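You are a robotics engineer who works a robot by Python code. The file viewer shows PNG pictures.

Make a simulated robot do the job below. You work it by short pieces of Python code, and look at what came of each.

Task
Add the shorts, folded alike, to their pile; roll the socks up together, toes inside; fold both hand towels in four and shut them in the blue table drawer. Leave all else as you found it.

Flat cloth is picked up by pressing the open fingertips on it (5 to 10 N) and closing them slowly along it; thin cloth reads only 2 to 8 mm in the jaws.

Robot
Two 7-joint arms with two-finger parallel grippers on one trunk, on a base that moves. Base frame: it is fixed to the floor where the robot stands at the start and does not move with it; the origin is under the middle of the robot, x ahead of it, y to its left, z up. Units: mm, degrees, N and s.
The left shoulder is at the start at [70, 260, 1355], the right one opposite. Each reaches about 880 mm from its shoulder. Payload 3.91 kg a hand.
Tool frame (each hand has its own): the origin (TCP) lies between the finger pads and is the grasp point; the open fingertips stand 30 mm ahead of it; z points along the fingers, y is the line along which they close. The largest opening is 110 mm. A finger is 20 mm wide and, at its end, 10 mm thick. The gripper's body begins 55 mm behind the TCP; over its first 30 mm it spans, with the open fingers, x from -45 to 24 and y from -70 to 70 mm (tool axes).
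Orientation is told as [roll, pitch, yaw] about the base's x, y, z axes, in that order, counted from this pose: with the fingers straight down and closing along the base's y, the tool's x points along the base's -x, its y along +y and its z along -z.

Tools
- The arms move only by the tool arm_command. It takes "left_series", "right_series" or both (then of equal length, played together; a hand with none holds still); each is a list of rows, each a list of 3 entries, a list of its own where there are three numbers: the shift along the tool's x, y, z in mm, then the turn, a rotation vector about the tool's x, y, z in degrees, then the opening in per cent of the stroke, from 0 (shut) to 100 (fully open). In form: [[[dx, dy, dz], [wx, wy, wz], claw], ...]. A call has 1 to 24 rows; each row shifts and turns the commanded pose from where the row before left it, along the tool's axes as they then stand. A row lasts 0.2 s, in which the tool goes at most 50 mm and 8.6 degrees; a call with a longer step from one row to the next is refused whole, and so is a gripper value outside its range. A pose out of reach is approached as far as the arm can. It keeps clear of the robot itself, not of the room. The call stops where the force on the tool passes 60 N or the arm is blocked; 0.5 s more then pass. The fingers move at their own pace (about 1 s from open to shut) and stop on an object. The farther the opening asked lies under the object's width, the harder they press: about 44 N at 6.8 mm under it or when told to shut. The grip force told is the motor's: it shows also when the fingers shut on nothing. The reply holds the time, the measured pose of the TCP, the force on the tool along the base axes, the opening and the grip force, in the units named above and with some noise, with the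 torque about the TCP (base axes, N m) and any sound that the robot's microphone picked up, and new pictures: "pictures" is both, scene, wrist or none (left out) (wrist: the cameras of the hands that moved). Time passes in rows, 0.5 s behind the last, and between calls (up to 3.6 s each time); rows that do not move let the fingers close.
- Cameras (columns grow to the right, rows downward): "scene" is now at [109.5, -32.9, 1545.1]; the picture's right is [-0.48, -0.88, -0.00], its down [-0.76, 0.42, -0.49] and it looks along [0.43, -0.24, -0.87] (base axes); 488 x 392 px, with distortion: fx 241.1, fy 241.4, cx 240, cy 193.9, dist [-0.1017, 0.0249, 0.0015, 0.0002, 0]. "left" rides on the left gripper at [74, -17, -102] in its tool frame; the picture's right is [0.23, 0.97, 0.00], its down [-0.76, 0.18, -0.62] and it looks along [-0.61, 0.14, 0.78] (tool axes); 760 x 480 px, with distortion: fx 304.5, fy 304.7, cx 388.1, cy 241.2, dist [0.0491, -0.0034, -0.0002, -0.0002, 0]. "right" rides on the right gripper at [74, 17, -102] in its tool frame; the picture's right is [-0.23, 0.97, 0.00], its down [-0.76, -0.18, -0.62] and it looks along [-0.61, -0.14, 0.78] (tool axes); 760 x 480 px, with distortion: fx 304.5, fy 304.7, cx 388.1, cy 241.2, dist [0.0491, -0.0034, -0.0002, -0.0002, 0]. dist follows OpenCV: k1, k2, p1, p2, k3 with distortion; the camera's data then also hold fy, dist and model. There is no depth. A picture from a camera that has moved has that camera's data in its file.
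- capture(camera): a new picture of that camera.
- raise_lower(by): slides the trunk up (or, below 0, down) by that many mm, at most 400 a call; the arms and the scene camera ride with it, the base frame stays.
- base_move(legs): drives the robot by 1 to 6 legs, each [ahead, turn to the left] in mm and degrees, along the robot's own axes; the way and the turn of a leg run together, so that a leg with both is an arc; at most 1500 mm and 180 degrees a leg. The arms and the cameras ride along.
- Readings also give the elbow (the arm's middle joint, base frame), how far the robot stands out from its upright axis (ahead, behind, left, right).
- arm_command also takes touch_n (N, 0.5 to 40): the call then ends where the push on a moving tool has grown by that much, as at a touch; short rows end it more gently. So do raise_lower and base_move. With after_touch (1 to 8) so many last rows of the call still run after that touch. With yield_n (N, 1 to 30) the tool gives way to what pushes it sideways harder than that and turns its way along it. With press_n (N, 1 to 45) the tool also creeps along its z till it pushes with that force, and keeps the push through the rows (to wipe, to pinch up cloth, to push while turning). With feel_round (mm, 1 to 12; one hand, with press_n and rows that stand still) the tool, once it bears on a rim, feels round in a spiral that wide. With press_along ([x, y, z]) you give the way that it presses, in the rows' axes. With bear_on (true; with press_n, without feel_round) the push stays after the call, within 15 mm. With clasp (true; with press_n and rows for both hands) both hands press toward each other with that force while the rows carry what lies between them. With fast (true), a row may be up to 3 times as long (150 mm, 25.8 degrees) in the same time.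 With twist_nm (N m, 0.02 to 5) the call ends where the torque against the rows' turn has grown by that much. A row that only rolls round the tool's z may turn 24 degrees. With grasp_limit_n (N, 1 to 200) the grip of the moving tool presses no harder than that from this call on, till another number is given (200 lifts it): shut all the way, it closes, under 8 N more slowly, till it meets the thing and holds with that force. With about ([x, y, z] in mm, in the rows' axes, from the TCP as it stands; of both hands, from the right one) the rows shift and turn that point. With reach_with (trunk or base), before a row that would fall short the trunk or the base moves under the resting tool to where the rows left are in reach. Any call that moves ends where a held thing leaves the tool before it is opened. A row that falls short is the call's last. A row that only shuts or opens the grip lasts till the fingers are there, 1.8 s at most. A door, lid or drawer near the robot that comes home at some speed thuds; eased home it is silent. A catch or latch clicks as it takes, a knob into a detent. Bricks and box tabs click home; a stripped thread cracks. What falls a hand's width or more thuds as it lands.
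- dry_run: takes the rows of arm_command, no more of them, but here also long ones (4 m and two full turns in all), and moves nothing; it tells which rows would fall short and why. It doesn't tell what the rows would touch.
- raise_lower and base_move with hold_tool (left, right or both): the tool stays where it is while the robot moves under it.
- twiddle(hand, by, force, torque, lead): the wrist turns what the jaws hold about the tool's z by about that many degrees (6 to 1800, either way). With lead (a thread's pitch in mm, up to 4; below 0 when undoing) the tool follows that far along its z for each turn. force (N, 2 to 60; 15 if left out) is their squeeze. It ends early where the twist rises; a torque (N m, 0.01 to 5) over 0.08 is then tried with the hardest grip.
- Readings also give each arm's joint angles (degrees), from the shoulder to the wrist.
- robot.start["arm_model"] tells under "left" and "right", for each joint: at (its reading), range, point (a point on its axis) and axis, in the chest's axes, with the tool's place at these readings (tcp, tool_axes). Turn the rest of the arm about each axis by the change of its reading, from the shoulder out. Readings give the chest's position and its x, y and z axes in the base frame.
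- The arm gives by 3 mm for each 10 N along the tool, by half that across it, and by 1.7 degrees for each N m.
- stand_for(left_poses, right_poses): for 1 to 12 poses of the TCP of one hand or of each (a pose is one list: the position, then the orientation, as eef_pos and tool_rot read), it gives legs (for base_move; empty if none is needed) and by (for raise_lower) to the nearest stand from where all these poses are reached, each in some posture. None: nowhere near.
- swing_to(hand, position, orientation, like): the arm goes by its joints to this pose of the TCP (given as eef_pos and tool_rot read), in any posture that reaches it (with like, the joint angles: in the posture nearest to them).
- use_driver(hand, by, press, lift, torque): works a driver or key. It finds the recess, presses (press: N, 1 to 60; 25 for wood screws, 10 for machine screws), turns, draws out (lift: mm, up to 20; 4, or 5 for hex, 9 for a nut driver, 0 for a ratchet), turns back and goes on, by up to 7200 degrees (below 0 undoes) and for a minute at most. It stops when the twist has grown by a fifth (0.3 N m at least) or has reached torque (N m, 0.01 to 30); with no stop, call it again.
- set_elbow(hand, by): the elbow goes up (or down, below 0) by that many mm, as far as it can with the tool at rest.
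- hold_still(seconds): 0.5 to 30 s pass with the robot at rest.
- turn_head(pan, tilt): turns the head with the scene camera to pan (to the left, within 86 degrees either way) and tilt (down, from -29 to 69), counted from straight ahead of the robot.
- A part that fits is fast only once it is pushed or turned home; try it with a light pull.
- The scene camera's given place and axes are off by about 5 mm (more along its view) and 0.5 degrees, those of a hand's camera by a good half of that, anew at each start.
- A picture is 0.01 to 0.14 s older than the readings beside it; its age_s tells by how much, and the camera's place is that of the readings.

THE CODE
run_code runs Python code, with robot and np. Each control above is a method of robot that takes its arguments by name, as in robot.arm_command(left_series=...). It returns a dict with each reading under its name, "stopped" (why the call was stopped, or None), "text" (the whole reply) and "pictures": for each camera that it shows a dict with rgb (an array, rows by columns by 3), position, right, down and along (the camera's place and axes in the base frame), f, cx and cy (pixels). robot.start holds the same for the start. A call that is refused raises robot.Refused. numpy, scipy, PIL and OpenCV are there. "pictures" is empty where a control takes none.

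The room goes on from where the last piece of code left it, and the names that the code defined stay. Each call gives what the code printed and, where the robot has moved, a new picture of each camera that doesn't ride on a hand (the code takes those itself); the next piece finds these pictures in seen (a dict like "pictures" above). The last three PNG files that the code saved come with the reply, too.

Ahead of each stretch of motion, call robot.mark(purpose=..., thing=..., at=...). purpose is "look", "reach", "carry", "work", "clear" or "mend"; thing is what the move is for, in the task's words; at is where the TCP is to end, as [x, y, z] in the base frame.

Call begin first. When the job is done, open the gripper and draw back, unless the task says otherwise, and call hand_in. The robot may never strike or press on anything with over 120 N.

Request:
begin()

```text
The code runs in /workdir/runs/start0.
time_s: 0.0
left_eef_pos: [386.6, -0.9, 896.4]
left_tool_rot: [0.0, 0.0, 0.0]
left_wrist_force: [0.0, 0.0, 0.0]
left_moment: [0.0, 0.0, 0.0]
left_opening: 109.9
left_grasp_force: 0.0
left_joint angles: [10.6, -7.1, -40.9, 100.5, 4.1, -113.3, 37.5]
left_elbow: [162.0, 193.0, 993.0]
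right_eef_pos: [379.5, -374.0, 898.0]
right_tool_rot: [0.1, -0.1, 0.0]
right_wrist_force: [0.0, 0.0, 0.0]
right_moment: [0.0, 0.0, 0.0]
right_opening: 109.9
right_grasp_force: 0.0
right_joint angles: [61.3, 58.0, -92.7, 112.5, -69.6, -24.0, 140.4]
right_elbow: [268.0, -565.0, 1245.0]
trunk travel left (down, up): [-865.0, 75.0]
robot x, y, heading: [1.1, -1.9, -0.1]
stands out: [470.0, 280.0, 320.0, 640.0]
chest position: [0.2, -0.4, 1355.0]
chest axes: [[1.0, 0.0, -0.0001], [0.0, 1.0, 0.0002], [0.0001, -0.0002, 1.0]]
head pan, tilt: [-28.8, 60.6]
at 0 s; pictures: scene
```

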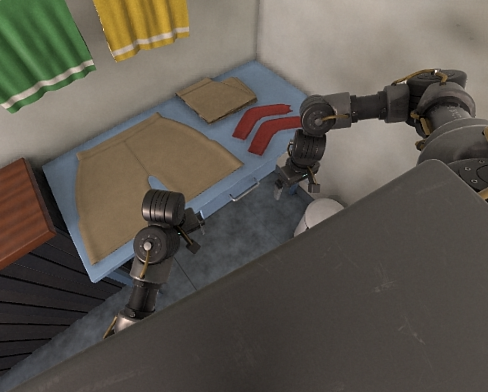

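```python
from PIL import Image
import cv2, json
print(robot.start.keys())
for k,v in robot.start.items():
    if k not in('pictures','text'): print(k,v)
def save(p,name,scale=1):
    im=Image.fromarray(np.asarray(p['rgb']).astype(np.uint8))
    if scale!=1: im=im.resize((int(im.width*scale),int(im.height*scale)),Image.LANCZOS)
    im.save(name)
for c in ['scene','left','right']:
    r=robot.capture(camera=c)
    p=r['pictures'][c]
    print({k:v for k,v in p.items() if k!='rgb'})
    save(p,c+'.png',3 if c=='scene' else 1.5)
```

```text
dict_keys(['stopped', 'text', 'time_s', 'left_eef_pos', 'left_tool_rot', 'left_wrist_force', 'left_moment', 'left_opening', 'left_grasp_force', 'left_joint angles', 'left_elbow', 'right_eef_pos', 'right_tool_rot', 'right_wrist_force', 'right_moment', 'right_opening', 'right_grasp_force', 'right_joint angles', 'right_elbow', 'trunk travel left (down, up)', 'robot x, y, heading', 'stands out', 'chest position', 'chest axes', 'head pan, tilt', 'pictures', 'arm_model'])
stopped None
time_s 0.0
left_eef_pos [386.6, -0.9, 896.4]
left_tool_rot [0.0, 0.0, 0.0]
left_wrist_force [0.0, 0.0, 0.0]
left_moment [0.0, 0.0, 0.0]
left_opening 109.9
left_grasp_force 0.0
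left_joint angles [10.6, -7.1, -40.9, 100.5, 4.1, -113.3, 37.5]
left_elbow [162.0, 193.0, 993.0]
right_eef_pos [379.5, -374.0, 898.0]
right_tool_rot [0.1, -0.1, 0.0]
right_wrist_force [0.0, 0.0, 0.0]
right_moment [0.0, 0.0, 0.0]
right_opening 109.9
right_grasp_force 0.0
right_joint angles [61.3, 58.0, -92.7, 112.5, -69.6, -24.0, 140.4]
right_elbow [268.0, -565.0, 1245.0]
trunk travel left (down, up) [-865.0, 75.0]
robot x, y, heading [1.1, -1.9, -0.1]
stands out [470.0, 280.0, 320.0, 640.0]
chest position [0.2, -0.4, 1355.0]
chest axes [[1.0, 0.0, -0.0001], [0.0, 1.0, 0.0002], [0.0001, -0.0002, 1.0]]
head pan, tilt [-28.8, 60.6]
arm_model {'left': {'at': [10.65, -7.14, -40.85, 100.52, 4.12, -113.29, 37.52], 'range': [[-66.0, 170.0], [-23.0, 147.0], [-147.0, 147.0], [2.0, 144.0], [-84.0, 84.0], [-115.0, 115.0], [-172.0, 172.0]], 'point': [[69.8, 188.1, 0.0], [69.8, 260.5, 0.0], [90.7, 246.3, -110.7], [161.8, 193.2, -362.1], [330.0, 42.9, -299.1], [386.4, -0.5, -268.5], [386.4, -0.5, -323.5]], 'axis': [[0.0, -1.0, 0.0002], [0.9828, 0.0, 0.1849], [-0.1835, 0.1245, 0.9751], [-0.6602, -0.7505, -0.0284], [-0.3134, 0.2409, 0.9186], [-0.6094, -0.7928, 0.0], [0.0001, 0.0, 1.0]], 'slides': [False, False, False, False, False, False, False], 'tcp': [386.4, -0.5, -458.5], 'tool_axes': [[-1.0, 0.0006, 0.0001], [0.0006, 1.0, 0.0], [-0.0001, 0.0, -1.0]]}, 'right': {'at': [61.31, 58.03, -92.67, 112.51, -69.65, -24.02, 140.42], 'range': [[-66.0, 170.0], [-23.0, 147.0], [-147.0, 147.0], [2.0, 144.0], [-84.0, 84.0], [-115.0, 115.0], [-172.0, 172.0]], 'point': [[69.8, -187.5, 0.1], [69.8, -259.8, 0.1], [122.6, -356.2, -28.7], [268.0, -564.5, -109.8], [403.1, -393.7, -195.8], [378.9, -373.6, -266.7], [379.0, -373.6, -321.7]], 'axis': [[0.0, -1.0, 0.0002], [-0.4799, -0.0002, -0.8773], [0.4645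, -0.8484, -0.2539], [0.5141, 0.0249, 0.8574], [0.7052, -0.5813, -0.406], [0.6366, 0.7712, 0.0016], [0.0019, 0.0005, -1.0]], 'slides': [False, False, False, False, False, False, False], 'tcp': [379.3, -373.5, -456.7], 'tool_axes': [[-1.0, -0.0008, -0.0019], [-0.0008, 1.0, 0.0004], [0.0019, 0.0005, -1.0]]}}
{'position': array([ 109.5,  -32.9, 1545.1]), 'right': array([-4.816e-01, -8.764e-01, -1.000e-04]), 'down': array([-0.7638,  0.4199, -0.4902]), 'along': array([ 0.4296, -0.236 , -0.8716]), 'f': 241.1, 'cx': 240.0, 'cy': 193.9, 'fy': 241.4, 'dist': array([-0.1017,  0.0249,  0.0015,  0.0002,  0.    ]), 'model': 'radial', 'age_s': 0.024}
{'position': array([312.6, -18.3, 999.4]), 'right': array([-0.2262,  0.9741,  0.0011]), 'down': array([0.7621, 0.1762, 0.6229]), 'along': array([ 0.6065,  0.1418, -0.7823]), 'f': 304.5, 'cx': 388.1, 'cy': 241.2, 'fy': 304.7, 'dist': array([ 0.0491, -0.0034, -0.0002, -0.0002,  0.    ]), 'model': 'radial', 'age_s': 0.036}
{'position': array([ 305.9, -356.8,  999.7]), 'right': array([0.227 , 0.9739, 0.0018]), 'down': array([ 0.7608, -0.1785,  0.6239]), 'along': array([ 0.6079, -0.1404, -0.7815]), 'f': 304.5, 'cx': 388.1, 'cy': 241.2, 'fy': 304.7, 'dist': array([ 0.0491, -0.0034, -0.0002, -0.0002,  0.    ]), 'model': 'radial', 'age_s': 0.025}
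at 0 s; pictures: scene.png, left.png, right.png
```

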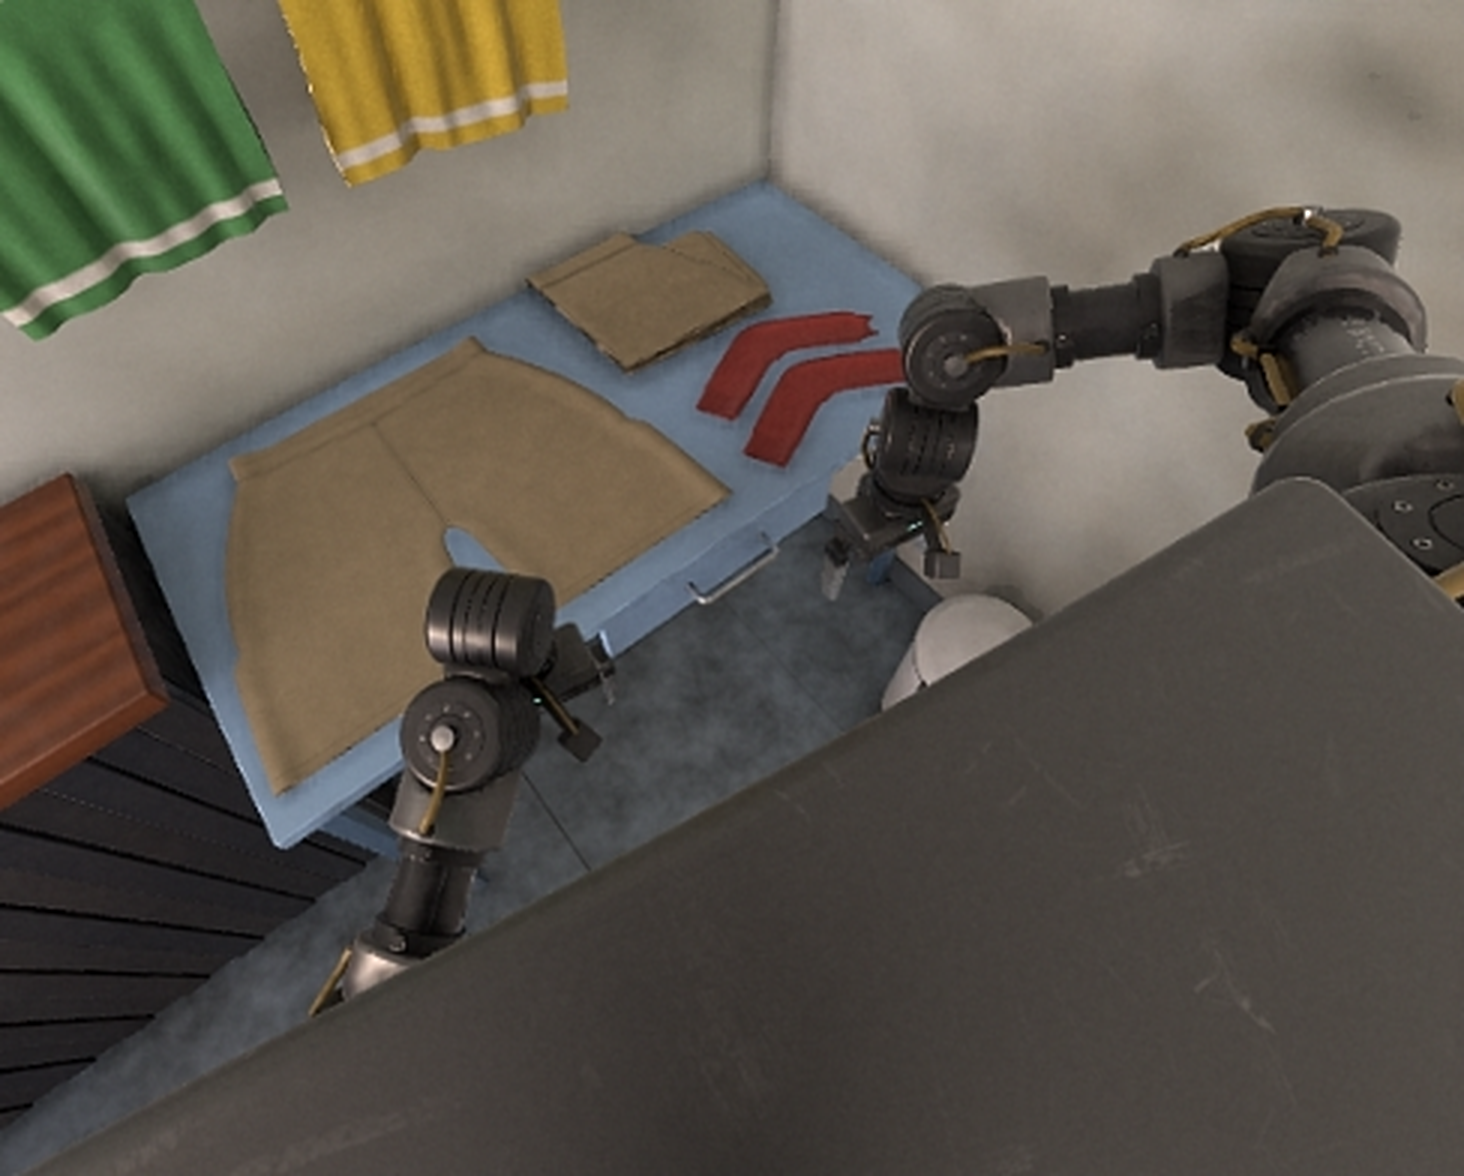

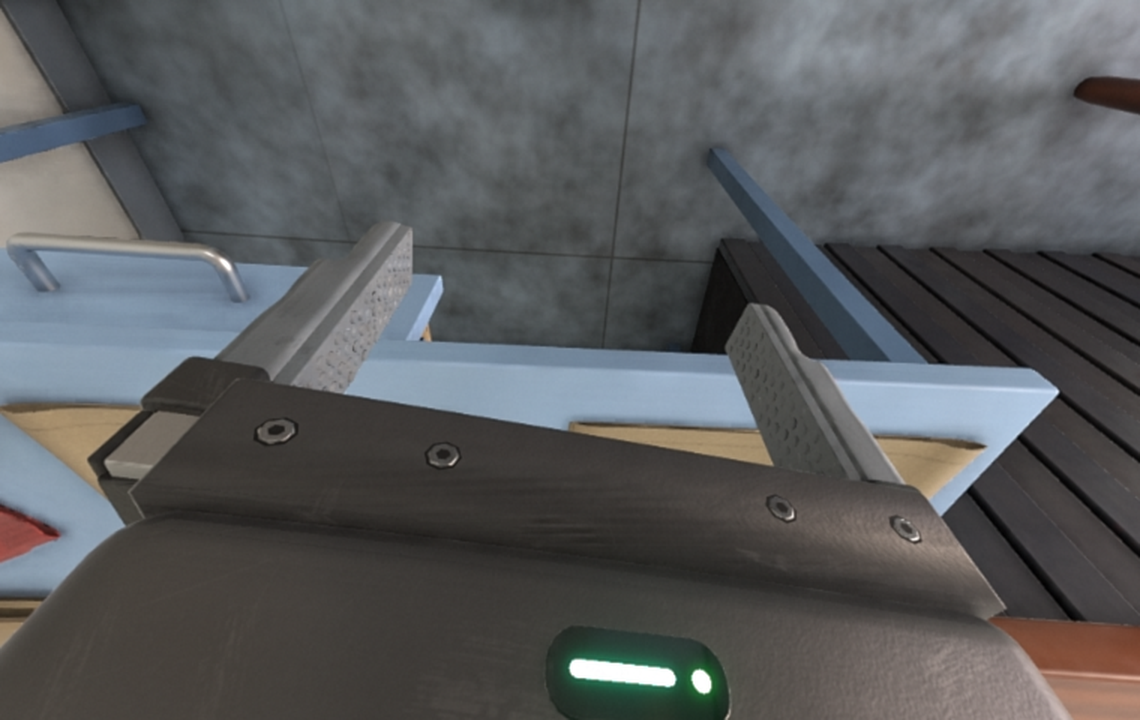

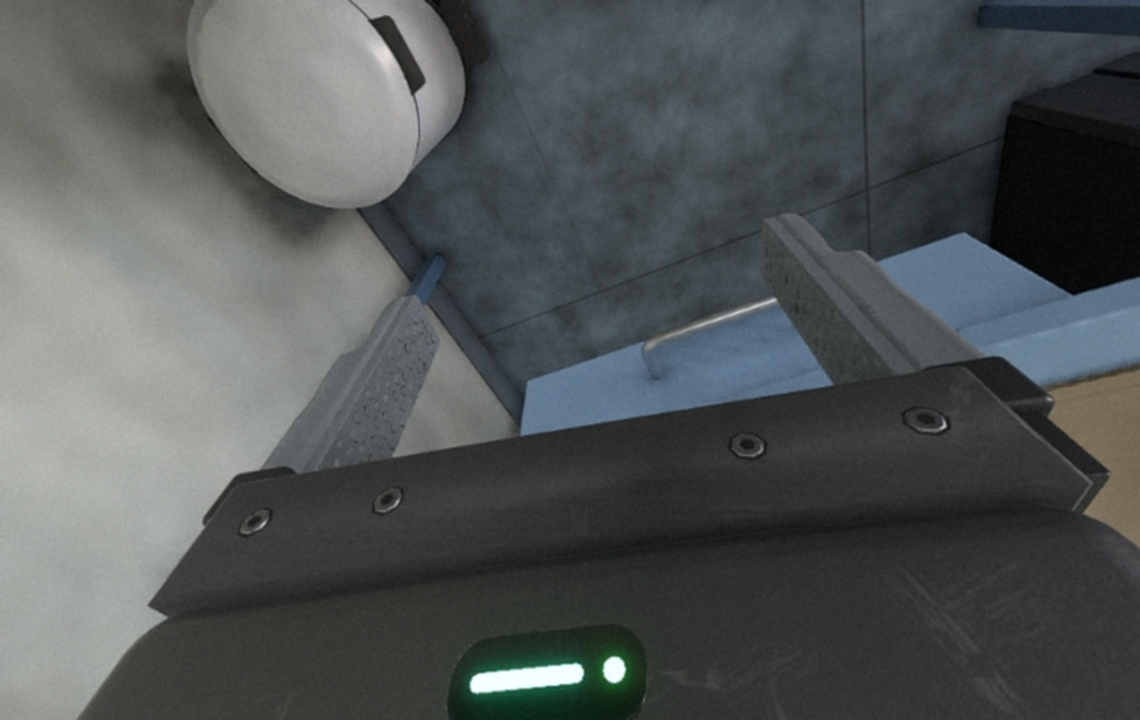

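```python
from scipy.spatial.transform import Rotation as Rot
def K_(p): return np.array([[p['f'],0,p['cx']],[0,p.get('fy',p['f']),p['cy']],[0,0,1.]])
def Rc(p):
    M=np.array([p['right'],p['down'],p['along']],float)
    U,_,Vt=np.linalg.svd(M); return U@Vt
def ray(p,uv):
    n=cv2.undistortPointsIter(np.array([[uv]],float),K_(p),np.array(p['dist'],float),None,None,(3,100,1e-9))[0,0]
    d=Rc(p).T@np.array([n[0],n[1],1.]); return np.array(p['position'],float),d/np.linalg.norm(d)
def onz(p,uv,z):
    o,d=ray(p,uv); return o+d*(z-o[2])/d[2]
def onx(p,uv,x):
    o,d=ray(p,uv); return o+d*(x-o[0])/d[0]
def proj(p,X):
    X=np.atleast_2d(np.array(X,float))
    Xc=(X-np.array(p['position']))@Rc(p).T
    uv,_=cv2.projectPoints(Xc,np.zeros(3),np.zeros(3),K_(p),np.array(p['dist'],float))
    return uv[:,0]
def tri(*obs):
    A=np.zeros((3,3));b=np.zeros(3);rs=[]
    for p,uv in obs:
        o,d=ray(p,uv);P=np.eye(3)-np.outer(d,d);A+=P;b+=P@o;rs.append((o,P))
    X=np.linalg.solve(A,b)
    return X.round(1),[round(float(np.linalg.norm(P@(X-o))),1) for o,P in rs]
def cap(c): return robot.capture(camera=c)['pictures'][c]
def capavg(c,n=6):
    ps=[cap(c) for i in range(n)]
    p=dict(ps[-1]); p['rgb']=np.mean([q['rgb'].astype(float) for q in ps],0).round().astype(np.uint8); return p
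def crop(p,box,name,scale=6):
    im=Image.fromarray(p['rgb']).crop(box); im=im.resize((im.width*scale,im.height*scale),Image.BICUBIC); im.save(name)
S0=capavg('scene');L0=capavg('left');R0=capavg('right')
def s3(u,v): return ((u+.5)/3-.5,(v+.5)/3-.5)
def s15(u,v): return ((u+.5)/1.5-.5,(v+.5)/1.5-.5)
print('corner',tri((S0,s3(281,847)),(L0,s15(1058,391))))
print('shorts corner',tri((S0,s3(276,796)),(L0,s15(986,446))))
print('shorts corner R',tri((S0,s3(733,493)),(L0,s15(2,408))))
print('handle L',tri((S0,s3(702,601)),(L0,s15(222,258))))
print('handle R',tri((S0,s3(775,549)),(L0,s15(14,240)),(R0,s15(647,345))))
crop(S0,(160,50,320,180),'a.png',8)
```

```text
corner (array([437.4, 319.6, 774.9]), [3.8, 3.8])
shorts corner (array([489.2, 309. , 780.7]), [2.0, 2.0])
shorts corner R (array([ 594.5, -317. ,  784. ]), [0.2, 0.2])
handle L (array([ 512. , -226.4,  701.2]), [1.3, 1.3])
handle R (array([ 536., -355.,  696.]), [2.9, 3.4, 0.7])
at 0 s; pictures: a.png
```

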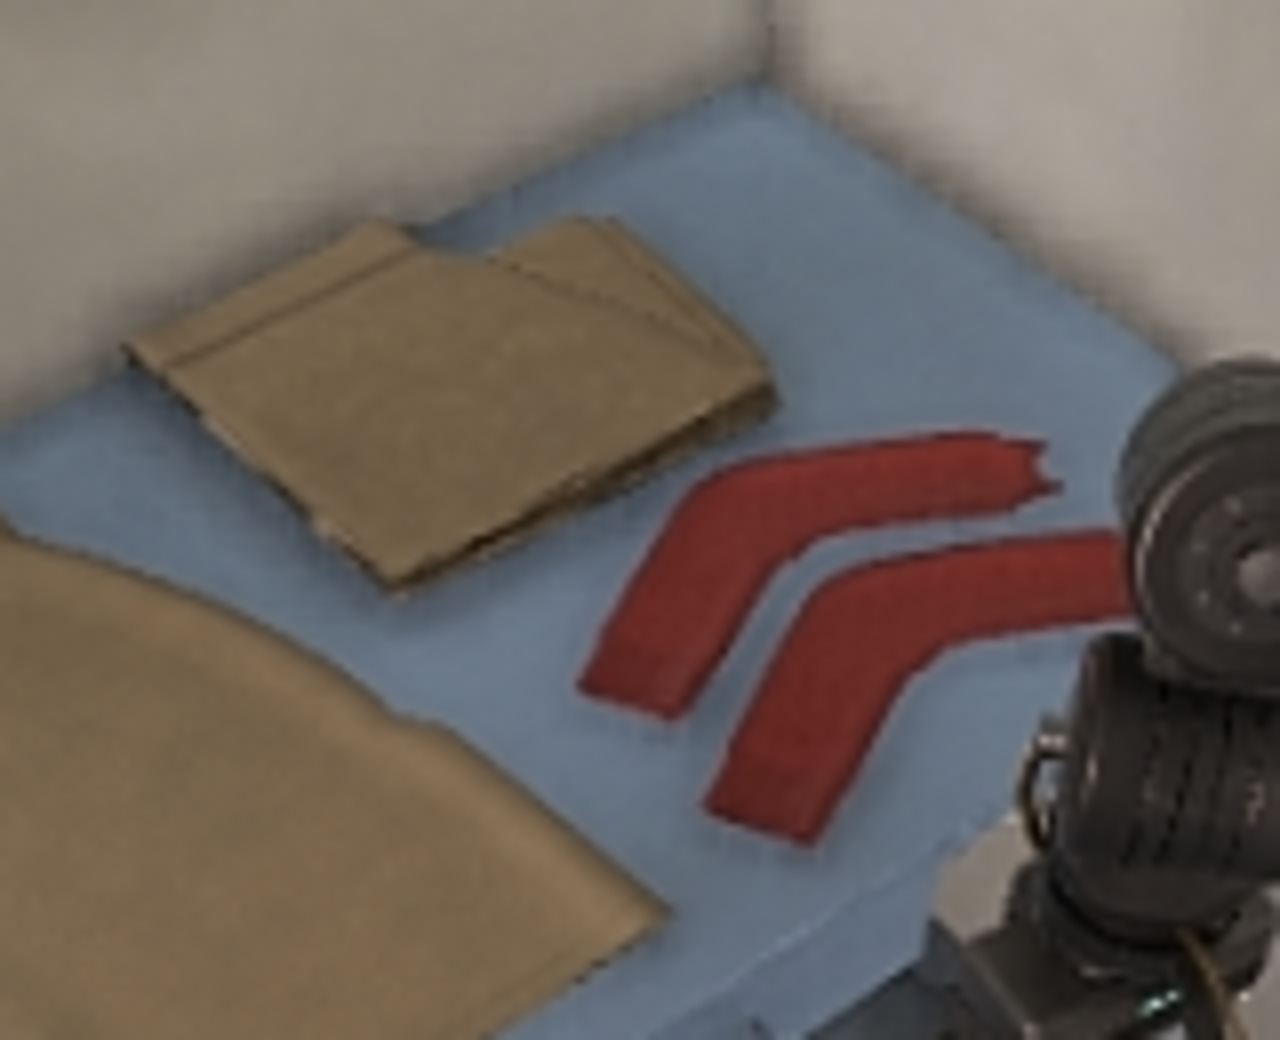

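```python
def topview(p,z,name=None,xr=(350,1250),yr=(-950,450),s=1.0,grid=100):
    # image: up = +x, left = +y
    xs=np.arange(xr[1],xr[0],-1/s); ys=np.arange(yr[1],yr[0],-1/s)
    X,Y=np.meshgrid(xs,ys,indexing='ij')
    P=np.stack([X.ravel(),Y.ravel(),np.full(X.size,z)],1)
    Xc=(P-np.array(p['position']))@Rc(p).T
    x=Xc[:,0]/Xc[:,2];y=Xc[:,1]/Xc[:,2];r2=x*x+y*y;k1,k2,p1,p2,k3=p['dist']
    f=1+k1*r2+k2*r2**2+k3*r2**3
    u=(x*f+2*p1*x*y+p2*(r2+2*x*x))*p['f']+p['cx'];v=(y*f+p1*(r2+2*y*y)+2*p2*x*y)*p['fy']+p['cy']
    bad=(Xc[:,2]<=0)|(r2>4);u[bad]=-9;v[bad]=-9
    im=cv2.remap(p['rgb'],u.reshape(X.shape).astype(np.float32),v.reshape(X.shape).astype(np.float32),cv2.INTER_CUBIC)
    if grid:
        ov=im.copy()
        for gx in range(int(np.ceil(xr[0]/grid))*grid,int(xr[1]),grid):
            r=int((xr[1]-gx)*s);cv2.line(ov,(0,r),(im.shape[1],r),(255,255,255),1);cv2.putText(im,str(gx),(2,r-2),0,0.45,(255,255,0),1);cv2.putText(ov,str(gx),(2,r-2),0,0.45,(255,255,0),1)
        for gy in range(int(np.ceil(yr[0]/grid))*grid,int(yr[1]),grid):
            c=int((yr[1]-gy)*s);cv2.line(ov,(c,0),(c,im.shape[0]),(255,255,255),1);cv2.putText(im,str(gy),(c+2,12),0,0.45,(255,255,0),1);cv2.putText(ov,str(gy),(c+2,12),0,0.45,(255,255,0),1)
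        im=cv2.addWeighted(im,0.75,ov,0.25,0)
    if name: Image.fromarray(im).save(name)
    return im
topview(S0,779,'top.png')
robot.mark(purpose='look',thing='hand towels',at=[386.6,-0.9,896.4])
r=robot.turn_head(pan=0,tilt=25)
S1=capavg('scene'); save(S1,'scene.png',3)
```

```text
at 1 s; pictures: scene, top.png, scene.png
```

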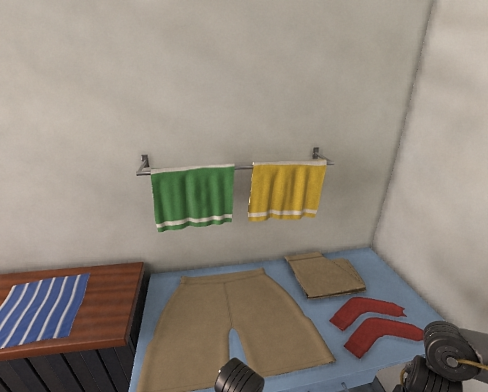

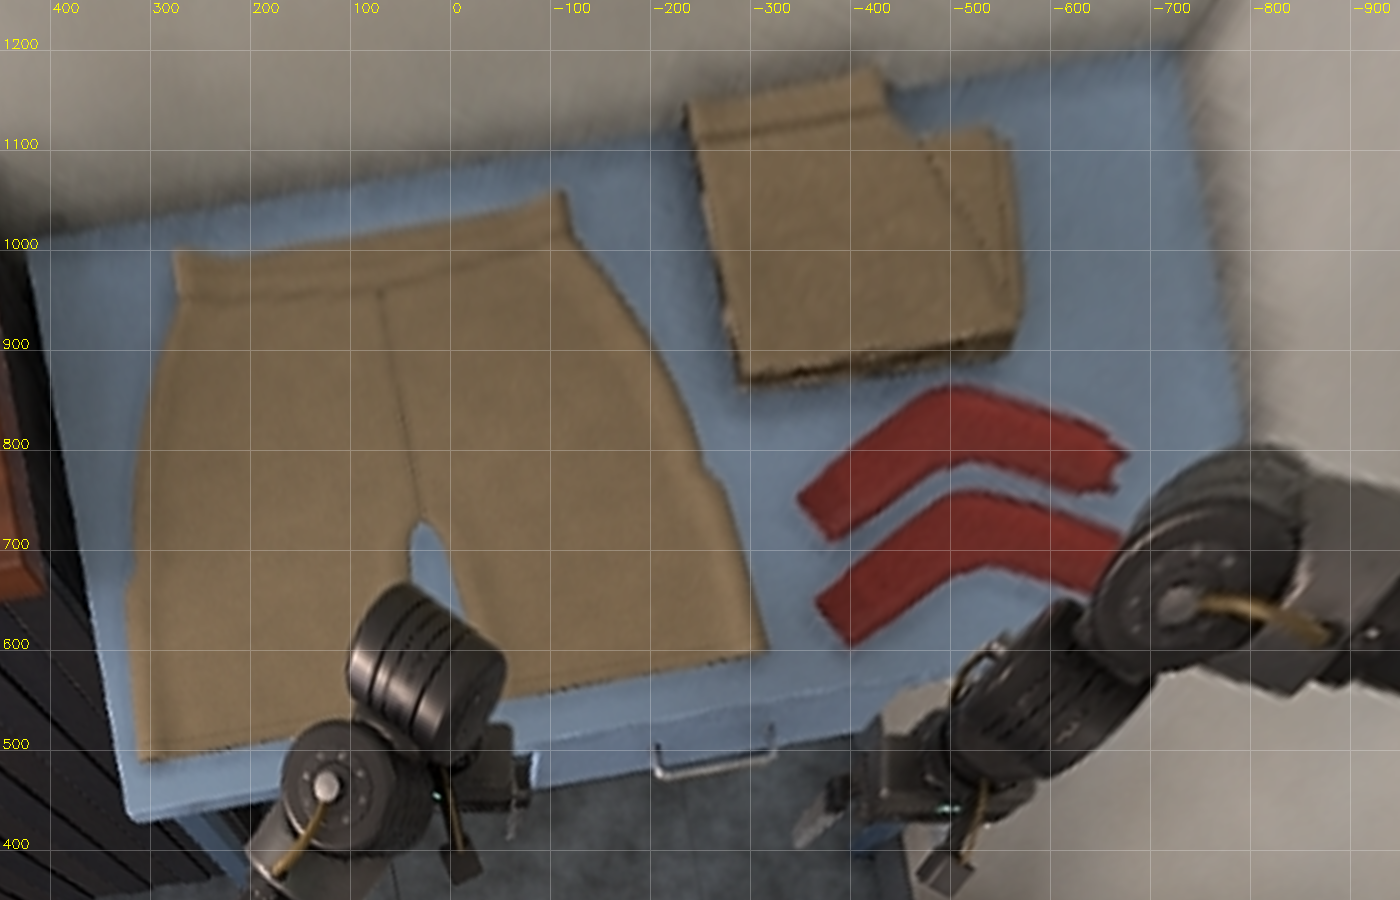

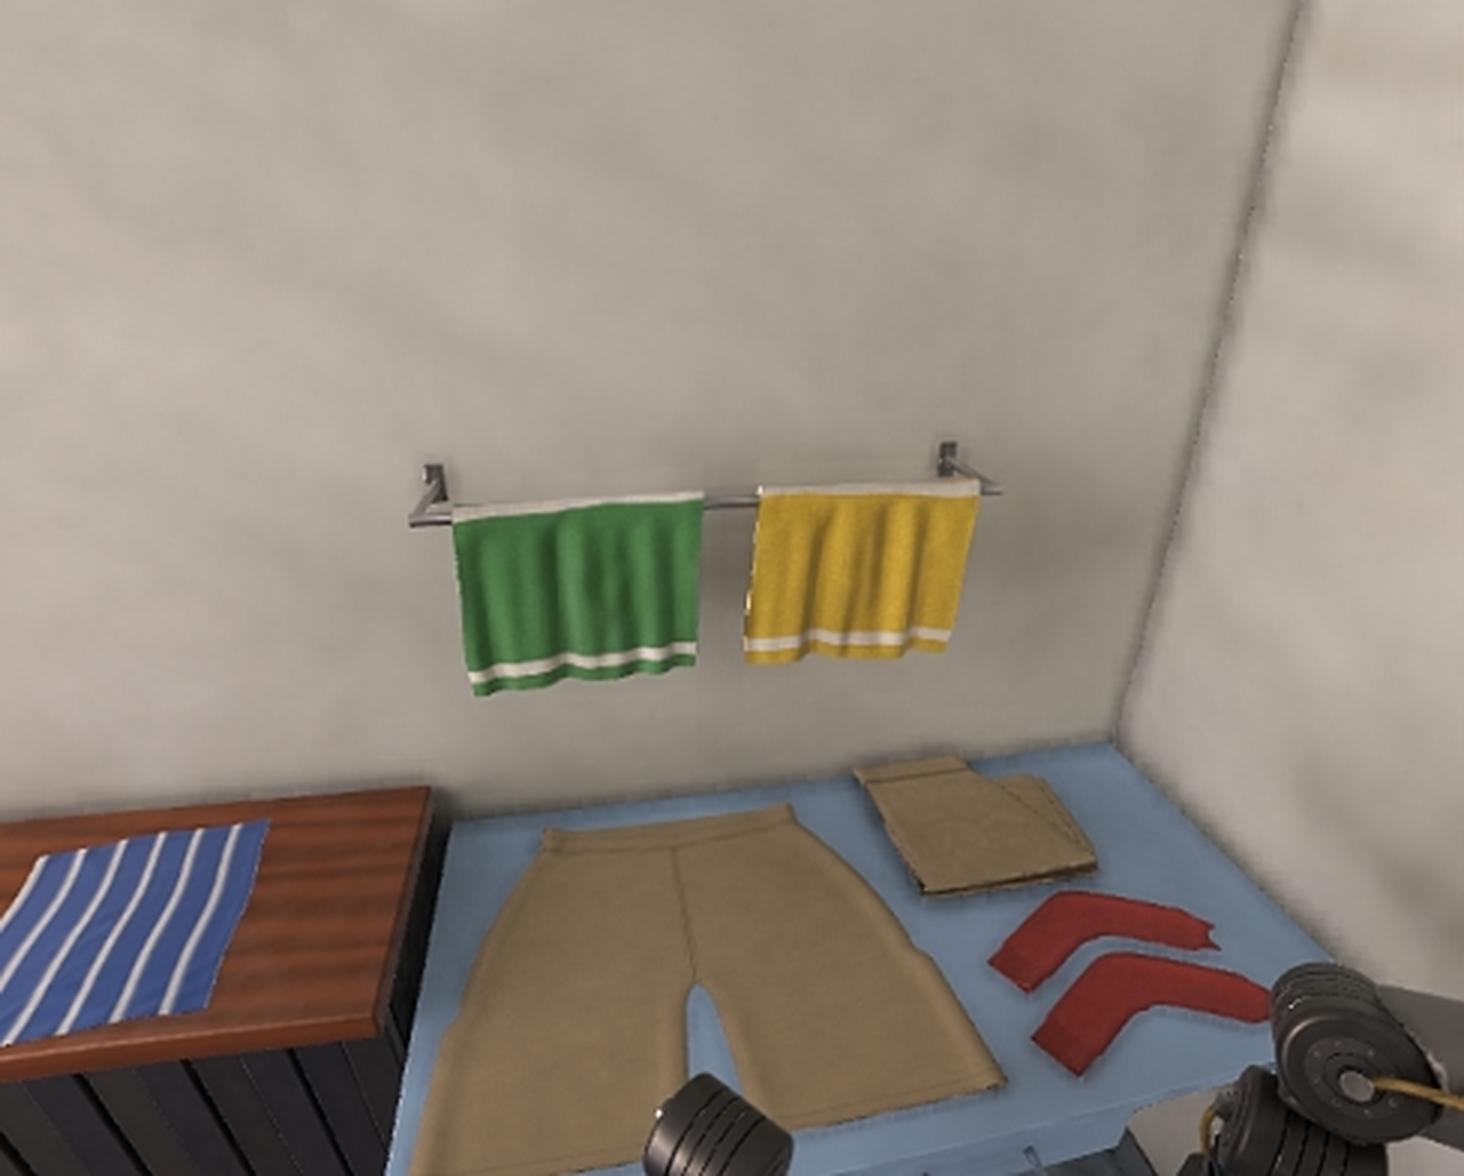

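```python
print({k:v for k,v in S1.items() if k!='rgb'})
for nm,uv in dict(BL=(454,823),BR=(1108,743),wL=(544,829),wR=(790,804),crotch=(698,983),hemR=(1006,1083)).items():
    print(nm,onz(S1,s3(*uv),779).round(0))
for nm,uv in dict(FL=(281,847),BL=(127,498),BR=(765,183),wL=(229,459),wR=(474,337),crotch=(450,527),hemR=(733,493),hemL=(276,796)).items():
    print(nm,onz(S0,s3(*uv),779).round(0))
print('green BL',tri((S0,s3(38,341)),(S1,s3(474,697))))
print('green BR',tri((S0,s3(288,209)),(S1,s3(695,665))))
print('yel BL',tri((S0,s3(351,186)),(S1,s3(745,663))))
print('yel BR',tri((S0,s3(568,107)),(S1,s3(947,651))))
crop(S1,(125,135,345,245),'a.png',6)
crop(S1,(270,235,440,370),'b.png',8)
topview(S1,779,'top.png')
```

```text
{'position': array([ 1.4560e+02, -3.0000e-01,  1.5974e+03]), 'right': array([ 6.e-04, -1.e+00, -2.e-04]), 'down': array([-0.4234,  0.    , -0.9059]), 'along': array([ 9.059e-01,  7.000e-04, -4.234e-01]), 'f': 241.1, 'cx': 240.0, 'cy': 193.9, 'fy': 241.4, 'dist': array([-0.1017,  0.0249,  0.0015,  0.0002,  0.    ]), 'model': 'radial', 'age_s': 0.037}
BL [999. 424. 779.]
BR [1197. -717.  779.]
wL [990. 277. 779.]
wR [1049. -112.  779.]
crotch [726.  29. 779.]
hemR [ 595. -315.  779.]
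FL [432. 318. 779.]
BL [1008.  422.  779.]
BR [1191. -720.  779.]
wL [1002.  275.  779.]
wR [1054. -115.  779.]
crotch [728.  26. 779.]
hemR [ 597. -319.  779.]
hemL [488. 310. 779.]
green BL (array([ 856. ,  290.1, 1117.3]), [3.5, 3.5])
green BR (array([ 909. ,   31.4, 1129.3]), [1.0, 1.0])
yel BL (array([ 938. ,  -33.4, 1115.5]), [3.4, 3.4])
yel BR (array([ 950. , -293.7, 1124.3]), [0.8, 0.8])
at 1 s; pictures: a.png, b.png, top.png
```

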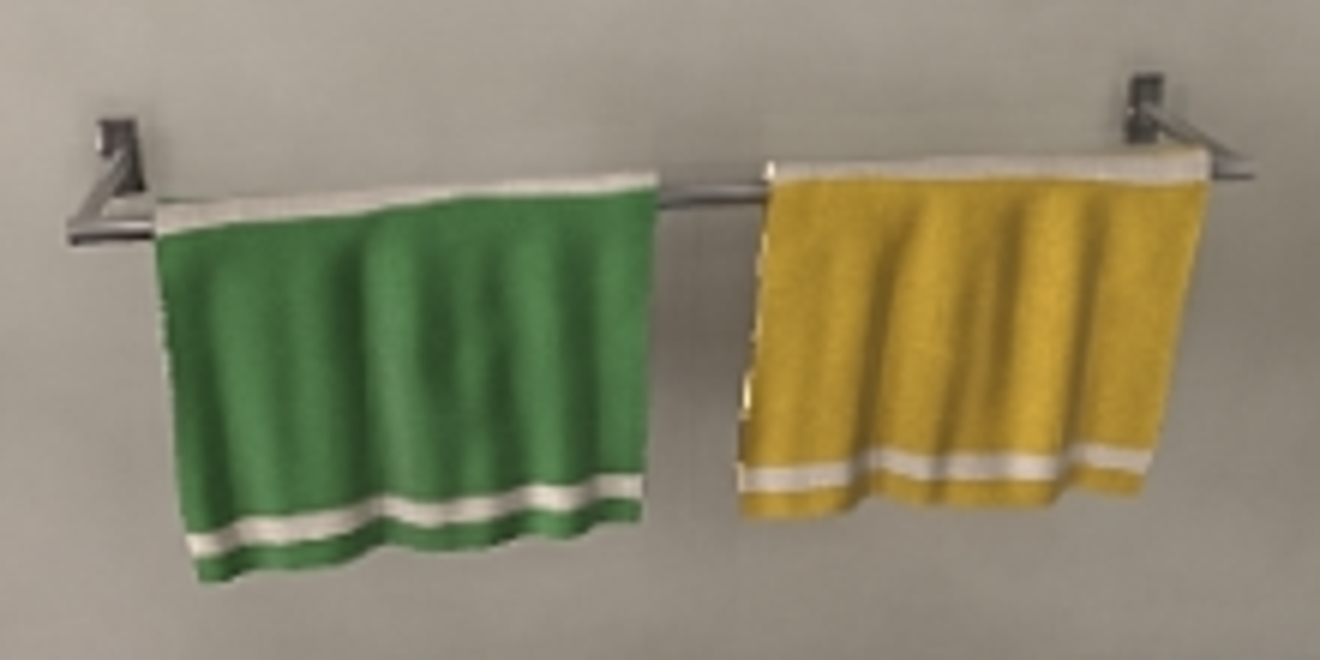

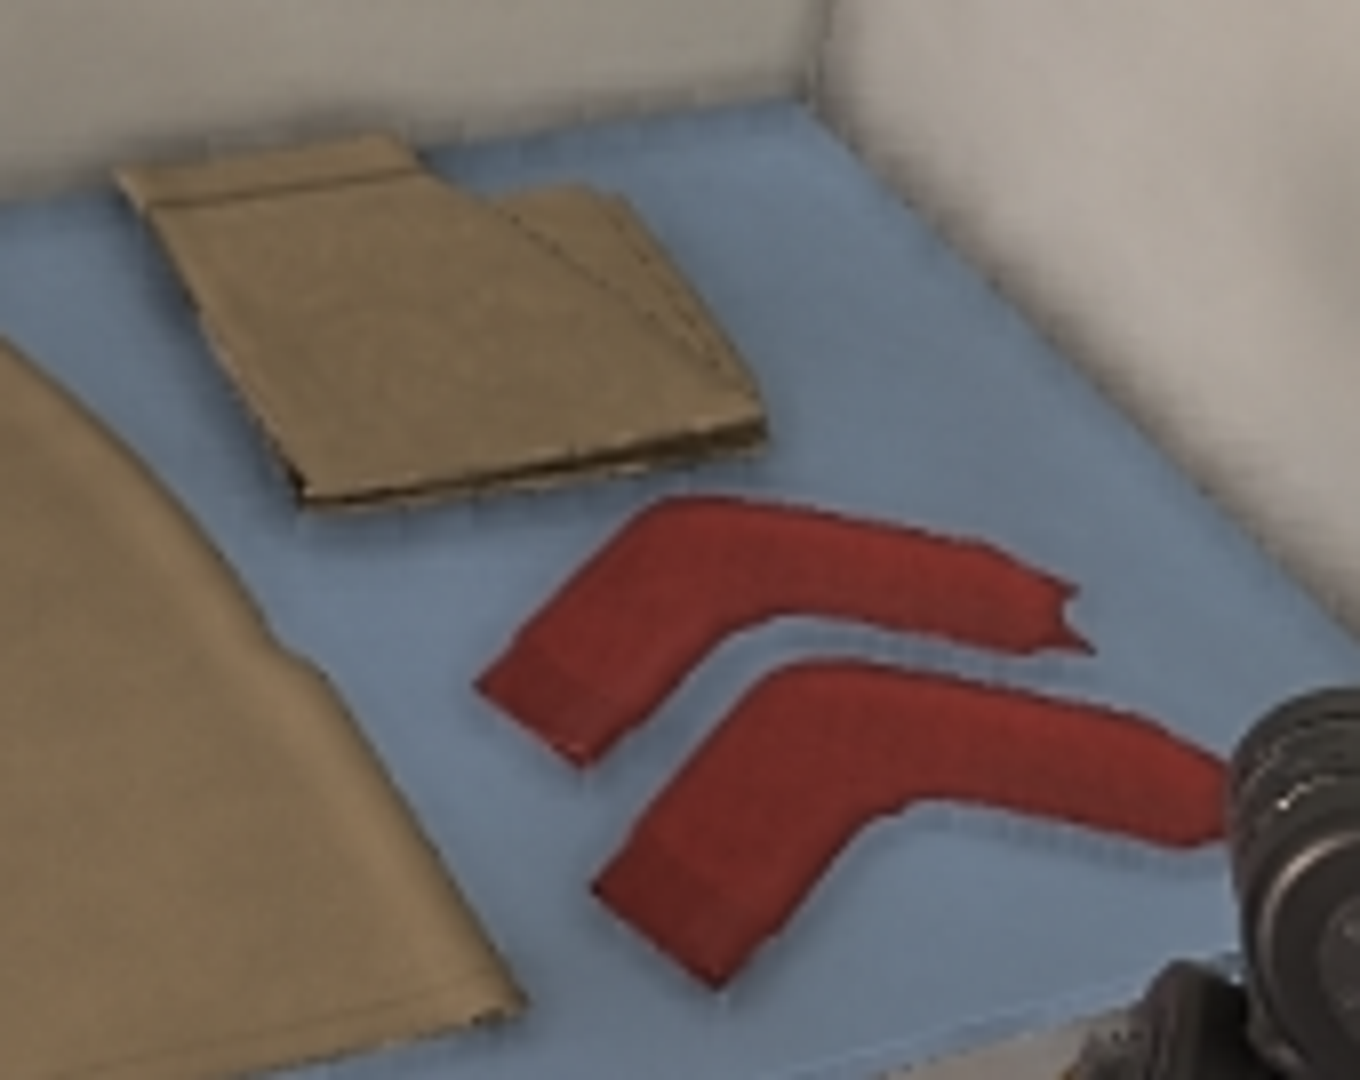

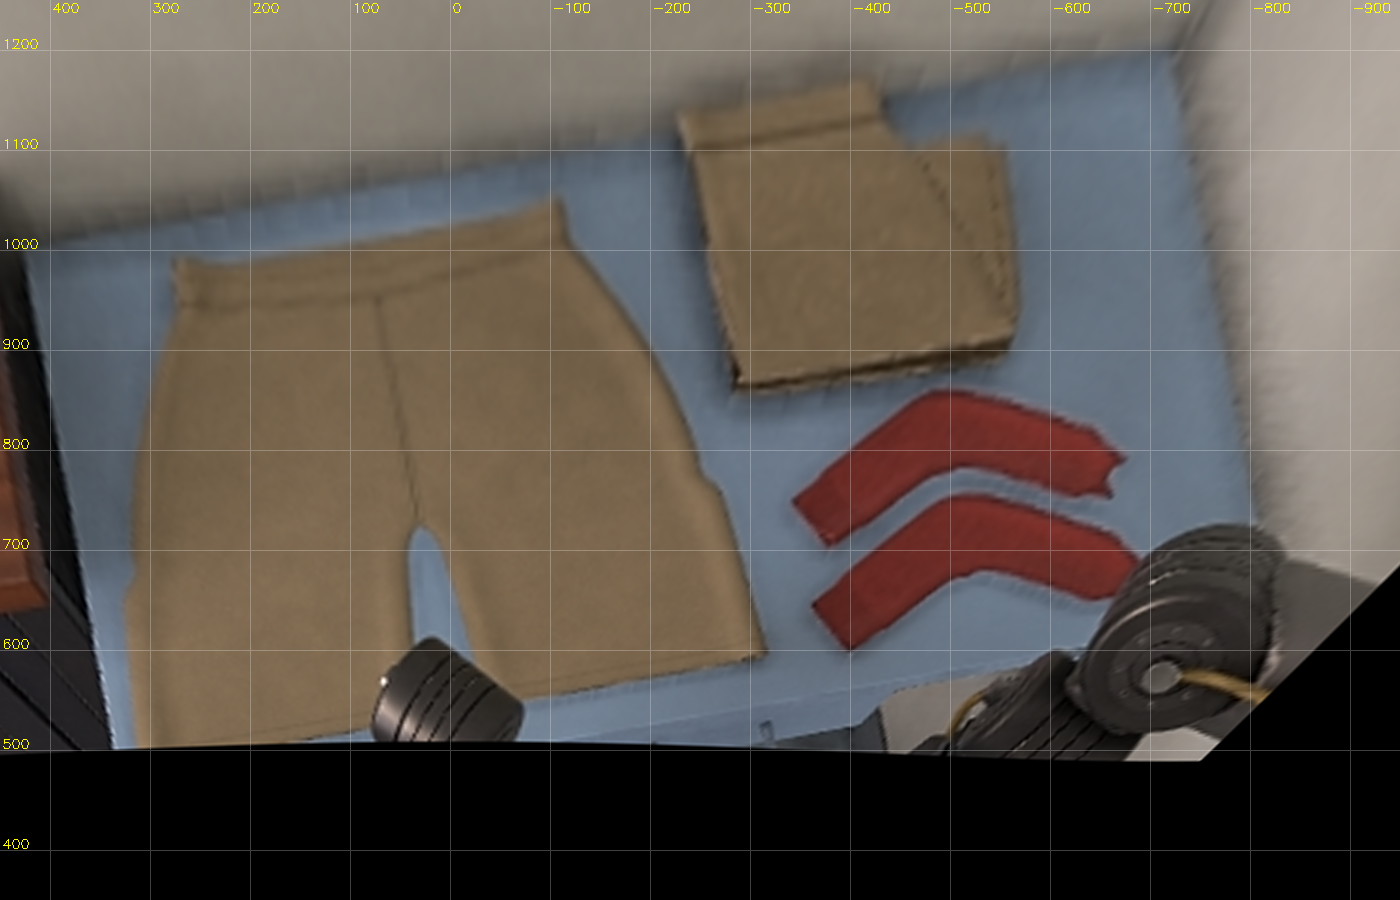

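```python
TH=np.radians(9.6)
RT=Rot.from_euler('z',TH).as_matrix()
def T2B(p): return RT@np.array(p,float)
def B2T(p): return RT.T@np.array(p,float)
def camT(p):
    q=dict(p)
    for k in('position','right','down','along'): q[k]=B2T(p[k])
    return q
R0tool=np.diag([-1.,1,-1])
def rpy2R(r): return Rot.from_euler('xyz',r,degrees=True).as_matrix()@R0tool
def R2rpy(R): return Rot.from_matrix(R@R0tool.T).as_euler('xyz',degrees=True)
AM=robot.start['arm_model']
def rod(a,t):
    K=np.array([[0,-a[2],a[1]],[a[2],0,-a[0]],[-a[1],a[0],0]]);return np.eye(3)+np.sin(t)*K+(1-np.cos(t))*K@K
MD={}
for h in AM:
    m=AM[h];ax=np.array(m['axis'],float);ax/=np.linalg.norm(ax,axis=1)[:,None]
    MD[h]=dict(at=np.array(m['at']),pt=np.array(m['point'],float),ax=ax,tcp=np.array(m['tcp'],float),R=np.array(m['tool_axes'],float).T,lo=np.array(m['range'])[:,0],hi=np.array(m['range'])[:,1])
def fk(h,q):
    m=MD[h];R=np.eye(3);t=np.zeros(3);P=[];A=[]
    d=np.radians(np.array(q)-m['at'])
    for i in range(7):
        P.append(R@m['pt'][i]+t);A.append(R@m['ax'][i])
        Ri=rod(m['ax'][i],d[i]);t=t+R@(m['pt'][i]-Ri@m['pt'][i]);R=R@Ri
    return R@m['tcp']+t,R@m['R'],np.array(P),np.array(A)
def ik(h,p,R,q0,it=60,mid=0.0):
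    m=MD[h];q=np.array(q0,float)
    for k in range(it):
        x,Rx,P,A=fk(h,q)
        e=np.r_[p-x,200*Rot.from_matrix(R@Rx.T).as_rotvec()]
        if np.linalg.norm(e)<0.5 and (mid==0 or k>15): break
        J=np.vstack([np.cross(A,x-P).T,200*A.T])
        w=np.ones(7)
        for _ in range(3):
            Jw=J*w;Ji=Jw.T@np.linalg.inv(Jw@Jw.T+100*np.eye(6));dq=np.degrees(Ji@e)
            if mid:
                c=(m['lo']+m['hi'])/2;s=(q-c)/((m['hi']-m['lo'])/2)
                dq+=w*((np.eye(7)-Ji@Jw)@(-mid*s**3))
            bad=((q>=m['hi']-2.01)&(dq>0))|((q<=m['lo']+2.01)&(dq<0))
            if not bad.any():break
            w[bad]=0
        dq*=min(1,20/max(1e-9,np.abs(dq).max()))
        q=np.clip(q+dq,m['lo']+2,m['hi']-2)
    x,Rx,P,A=fk(h,q)
    return q,np.linalg.norm(np.r_[p-x,200*Rot.from_matrix(R@Rx.T).as_rotvec()])
for h in MD:
    print(h,fk(h,np.zeros(7))[2].round(0),fk(h,np.zeros(7))[3].round(2),fk(h,np.zeros(7))[0].round(0))
topview(camT(S0),779,'top.png',xr=(400,1150),yr=(-1000,350),s=1.1,grid=50)
# chest edge
for uv in [(0,1160),(600,860),(1290,482)]:
    print([onz(S0,s3(*uv),z).round(0) for z in (1400,1430,1460)])
S1T=camT(S1)
for nm,uv in dict(plateL=(433,483),plateR=(948,460)).items(): print(nm,onx(S1T,s3(*uv),1075).round(0))
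for a in (930,960,990):
    print(a,[onx(S1T,s3(*uv),a).round(0) for uv in [(410,520),(1002,491),(453,507),(703,494),(759,489),(978,481),(474,697),(695,665),(745,663),(947,651)]])
```

```text
left [[  70.  188.    0.]
 [  70.  260.   -0.]
 [  70.  260. -114.]
 [ 101.  260. -378.]
 [  70.  260. -610.]
 [  70.  260. -688.]
 [  70.  260. -743.]] [[ 0. -1.  0.]
 [ 1. -0.  0.]
 [-0.  0.  1.]
 [-0. -1.  0.]
 [ 1. -0.  0.]
 [-0. -1.  0.]
 [-0.  0.  1.]] [  70.  260. -878.]
right [[  70. -188.    0.]
 [  70. -260.    0.]
 [  70. -260. -114.]
 [ 101. -260. -378.]
 [  70. -260. -610.]
 [  70. -260. -688.]
 [  70. -260. -743.]] [[ 0. -1.  0.]
 [-1. -0. -0.]
 [ 0. -0. -1.]
 [ 0. -1.  0.]
 [-1. -0. -0.]
 [ 0. -1.  0.]
 [ 0. -0. -1.]] [  70. -260. -878.]
[array([ 142.,   90., 1400.]), array([ 135.,   65., 1430.]), array([ 128.,   39., 1460.])]
[array([ 139.,  -22., 1400.]), array([ 133.,  -25., 1430.]), array([ 127.,  -27., 1460.])]
[array([ 135., -220., 1400.]), array([ 130., -182., 1430.]), array([ 124., -143., 1460.])]
plateL [1075.  194. 1327.]
plateR [1075. -511. 1324.]
930 [array([ 930.,  192., 1329.]), array([ 930., -515., 1324.]), array([ 930.,  143., 1340.]), array([ 930., -136., 1339.]), array([ 930., -202., 1341.]), array([ 930., -479., 1338.]), array([ 930.,  155., 1092.]), array([ 930., -123., 1111.]), array([ 930., -188., 1108.]), array([ 930., -471., 1097.])]
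960 [array([ 960.,  200., 1318.]), array([ 960., -533., 1313.]), array([ 960.,  149., 1331.]), array([ 960., -140., 1329.]), array([ 960., -209., 1331.]), array([ 960., -497., 1328.]), array([ 960.,  162., 1073.]), array([ 960., -127., 1093.]), array([ 960., -195., 1089.]), array([ 960., -488., 1078.])]
990 [array([ 990.,  208., 1308.]), array([ 990., -552., 1303.]), array([ 990.,  156., 1321.]), array([ 990., -145., 1319.]), array([ 990., -215., 1322.]), array([ 990., -514., 1319.]), array([ 990.,  169., 1053.]), array([ 990., -131., 1074.]), array([ 990., -201., 1070.]), array([ 990., -505., 1059.])]
at 1 s; pictures: top.png
```

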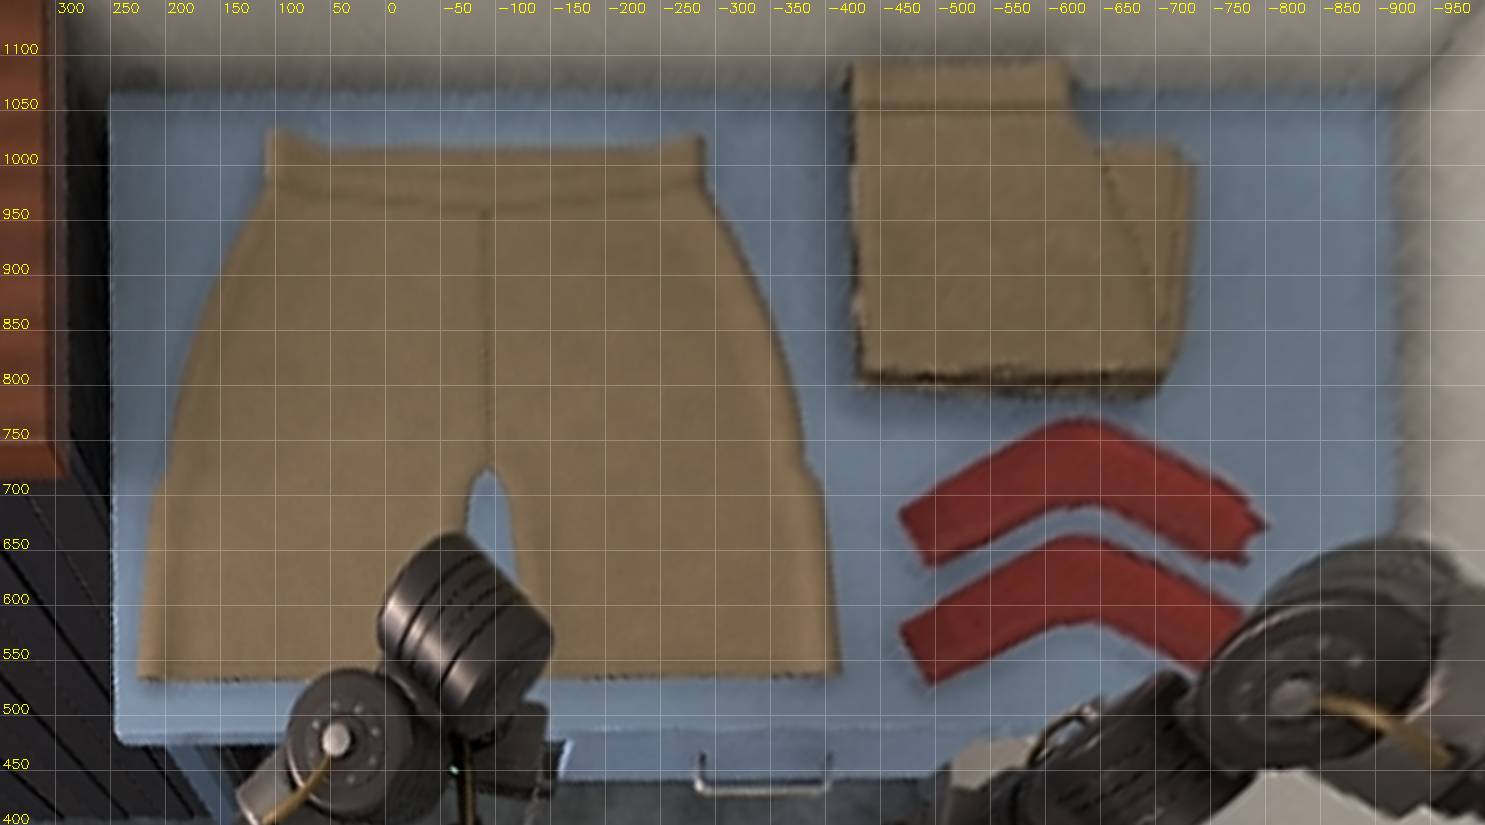

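```python
def poseB(pT,RTool):
    return list(map(float,T2B(pT)))+list(map(float,R2rpy(RT@RTool)))
for a in (800,900,1000,1040,1100,1200,1300):
    try:
        r=robot.stand_for(left_poses=[poseB([a,100,810],rpy2R([0,0,0]))],right_poses=[poseB([a,-300,810],rpy2R([0,0,0]))])
        print(a,{k:v for k,v in r.items() if k not in('pictures',)} if r else r)
    except Exception as e: print(a,e)
```

```text
800 {'stopped': None, 'text': 'legs: [[300.0, 0.0]]\nby: -100.0', 'legs': [[300.0, 0.0]], 'by': -100.0}
900 {'stopped': None, 'text': 'legs: [[375.0, 0.0]]\nby: -200.0', 'legs': [[375.0, 0.0]], 'by': -200.0}
1000 {'stopped': None, 'text': 'legs: [[0.0, -8.1], [530.3, 0.0], [0.0, 8.1]]\nby: -100.0', 'legs': [[0.0, -8.1], [530.3, 0.0], [0.0, 8.1]], 'by': -100.0}
1040 {'stopped': None, 'text': 'legs: [[0.0, -8.1], [530.3, 0.0], [0.0, 8.1]]\nby: -200.0', 'legs': [[0.0, -8.1], [530.3, 0.0], [0.0, 8.1]], 'by': -200.0}
1100 {'stopped': None, 'text': 'legs: [[0.0, -8.1], [530.3, 0.0], [0.0, 23.1]]\nby: -300.0', 'legs': [[0.0, -8.1], [530.3, 0.0], [0.0, 23.1]], 'by': -300.0}
1200 {'stopped': None, 'text': 'legs: [[0.0, -8.1], [530.3, 0.0], [0.0, 23.1]]\nby: -300.0', 'legs': [[0.0, -8.1], [530.3, 0.0], [0.0, 23.1]], 'by': -300.0}
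1300 {'stopped': None, 'text': 'legs: None\nby: None', 'legs': None, 'by': None}
at 1 s; pictures: scene
```

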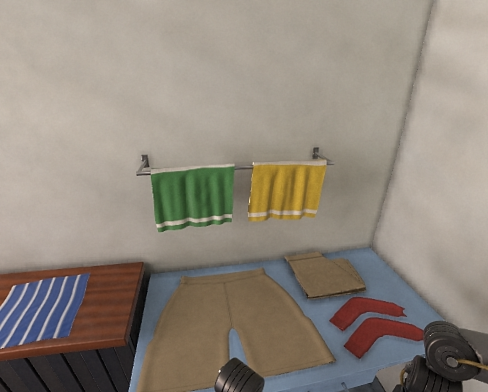

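```python
rows=[[[20,0,0],[0,0,0],100]]*20
r=robot.dry_run(left_series=rows);print(r)
rows=[[[0,0,120],[0,0,0],100]]+[[[20,0,0],[0,0,0],100]]*20
r=robot.dry_run(left_series=rows);print(r['text'])
rows=[[[80,0,240],[0,0,0],100]]+[[[20,0,0],[0,0,0],100]]*20
r=robot.dry_run(left_series=rows);print(r['text'])
```

```text
{'stopped': None, 'text': 'left hand would fall short: row 4, 6, 8, 20 (row 4: joint 6 at its end (1 is at the shoulder); short by 10.0 mm and 0.0 degrees; no clear posture reaches the last pose from here; it does with the base 200.0 mm ahead and 0.0 to the left; with reach_with the robot looks for a place from which the rows are in reach)', 'left hand would fall short': 'row 4, 6, 8, 20 (row 4: joint 6 at its end (1 is at the shoulder); short by 10.0 mm and 0.0 degrees; no clear posture reaches the last pose from here; it does with the base 200.0 mm ahead and 0.0 to the left; with reach_with the robot looks for a place from which the rows are in reach)', 'pictures': {}}
left hand would fall short: row 19, 20, 21 (row 19: the arm would meet the robot's body; short by 18.0 mm and 0.0 degrees; no clear posture reaches the last pose from here; it does with the base -100.0 mm ahead and 0.0 to the left; it does with the tool turned by [0.0, 30.0, 0.0] degrees about the base axes; with reach_with the robot looks for a place from which the rows are in reach)
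left hand would fall short: row 15, 16, 17, 18, 19, 20, 21 (row 15: the arm would meet the robot's body; short by 18.0 mm and 0.0 degrees; no clear posture reaches the last pose from here; it does with the base -200.0 mm ahead and 0.0 to the left; with reach_with the robot looks for a place from which the rows are in reach)
at 1 s; pictures: scene
```

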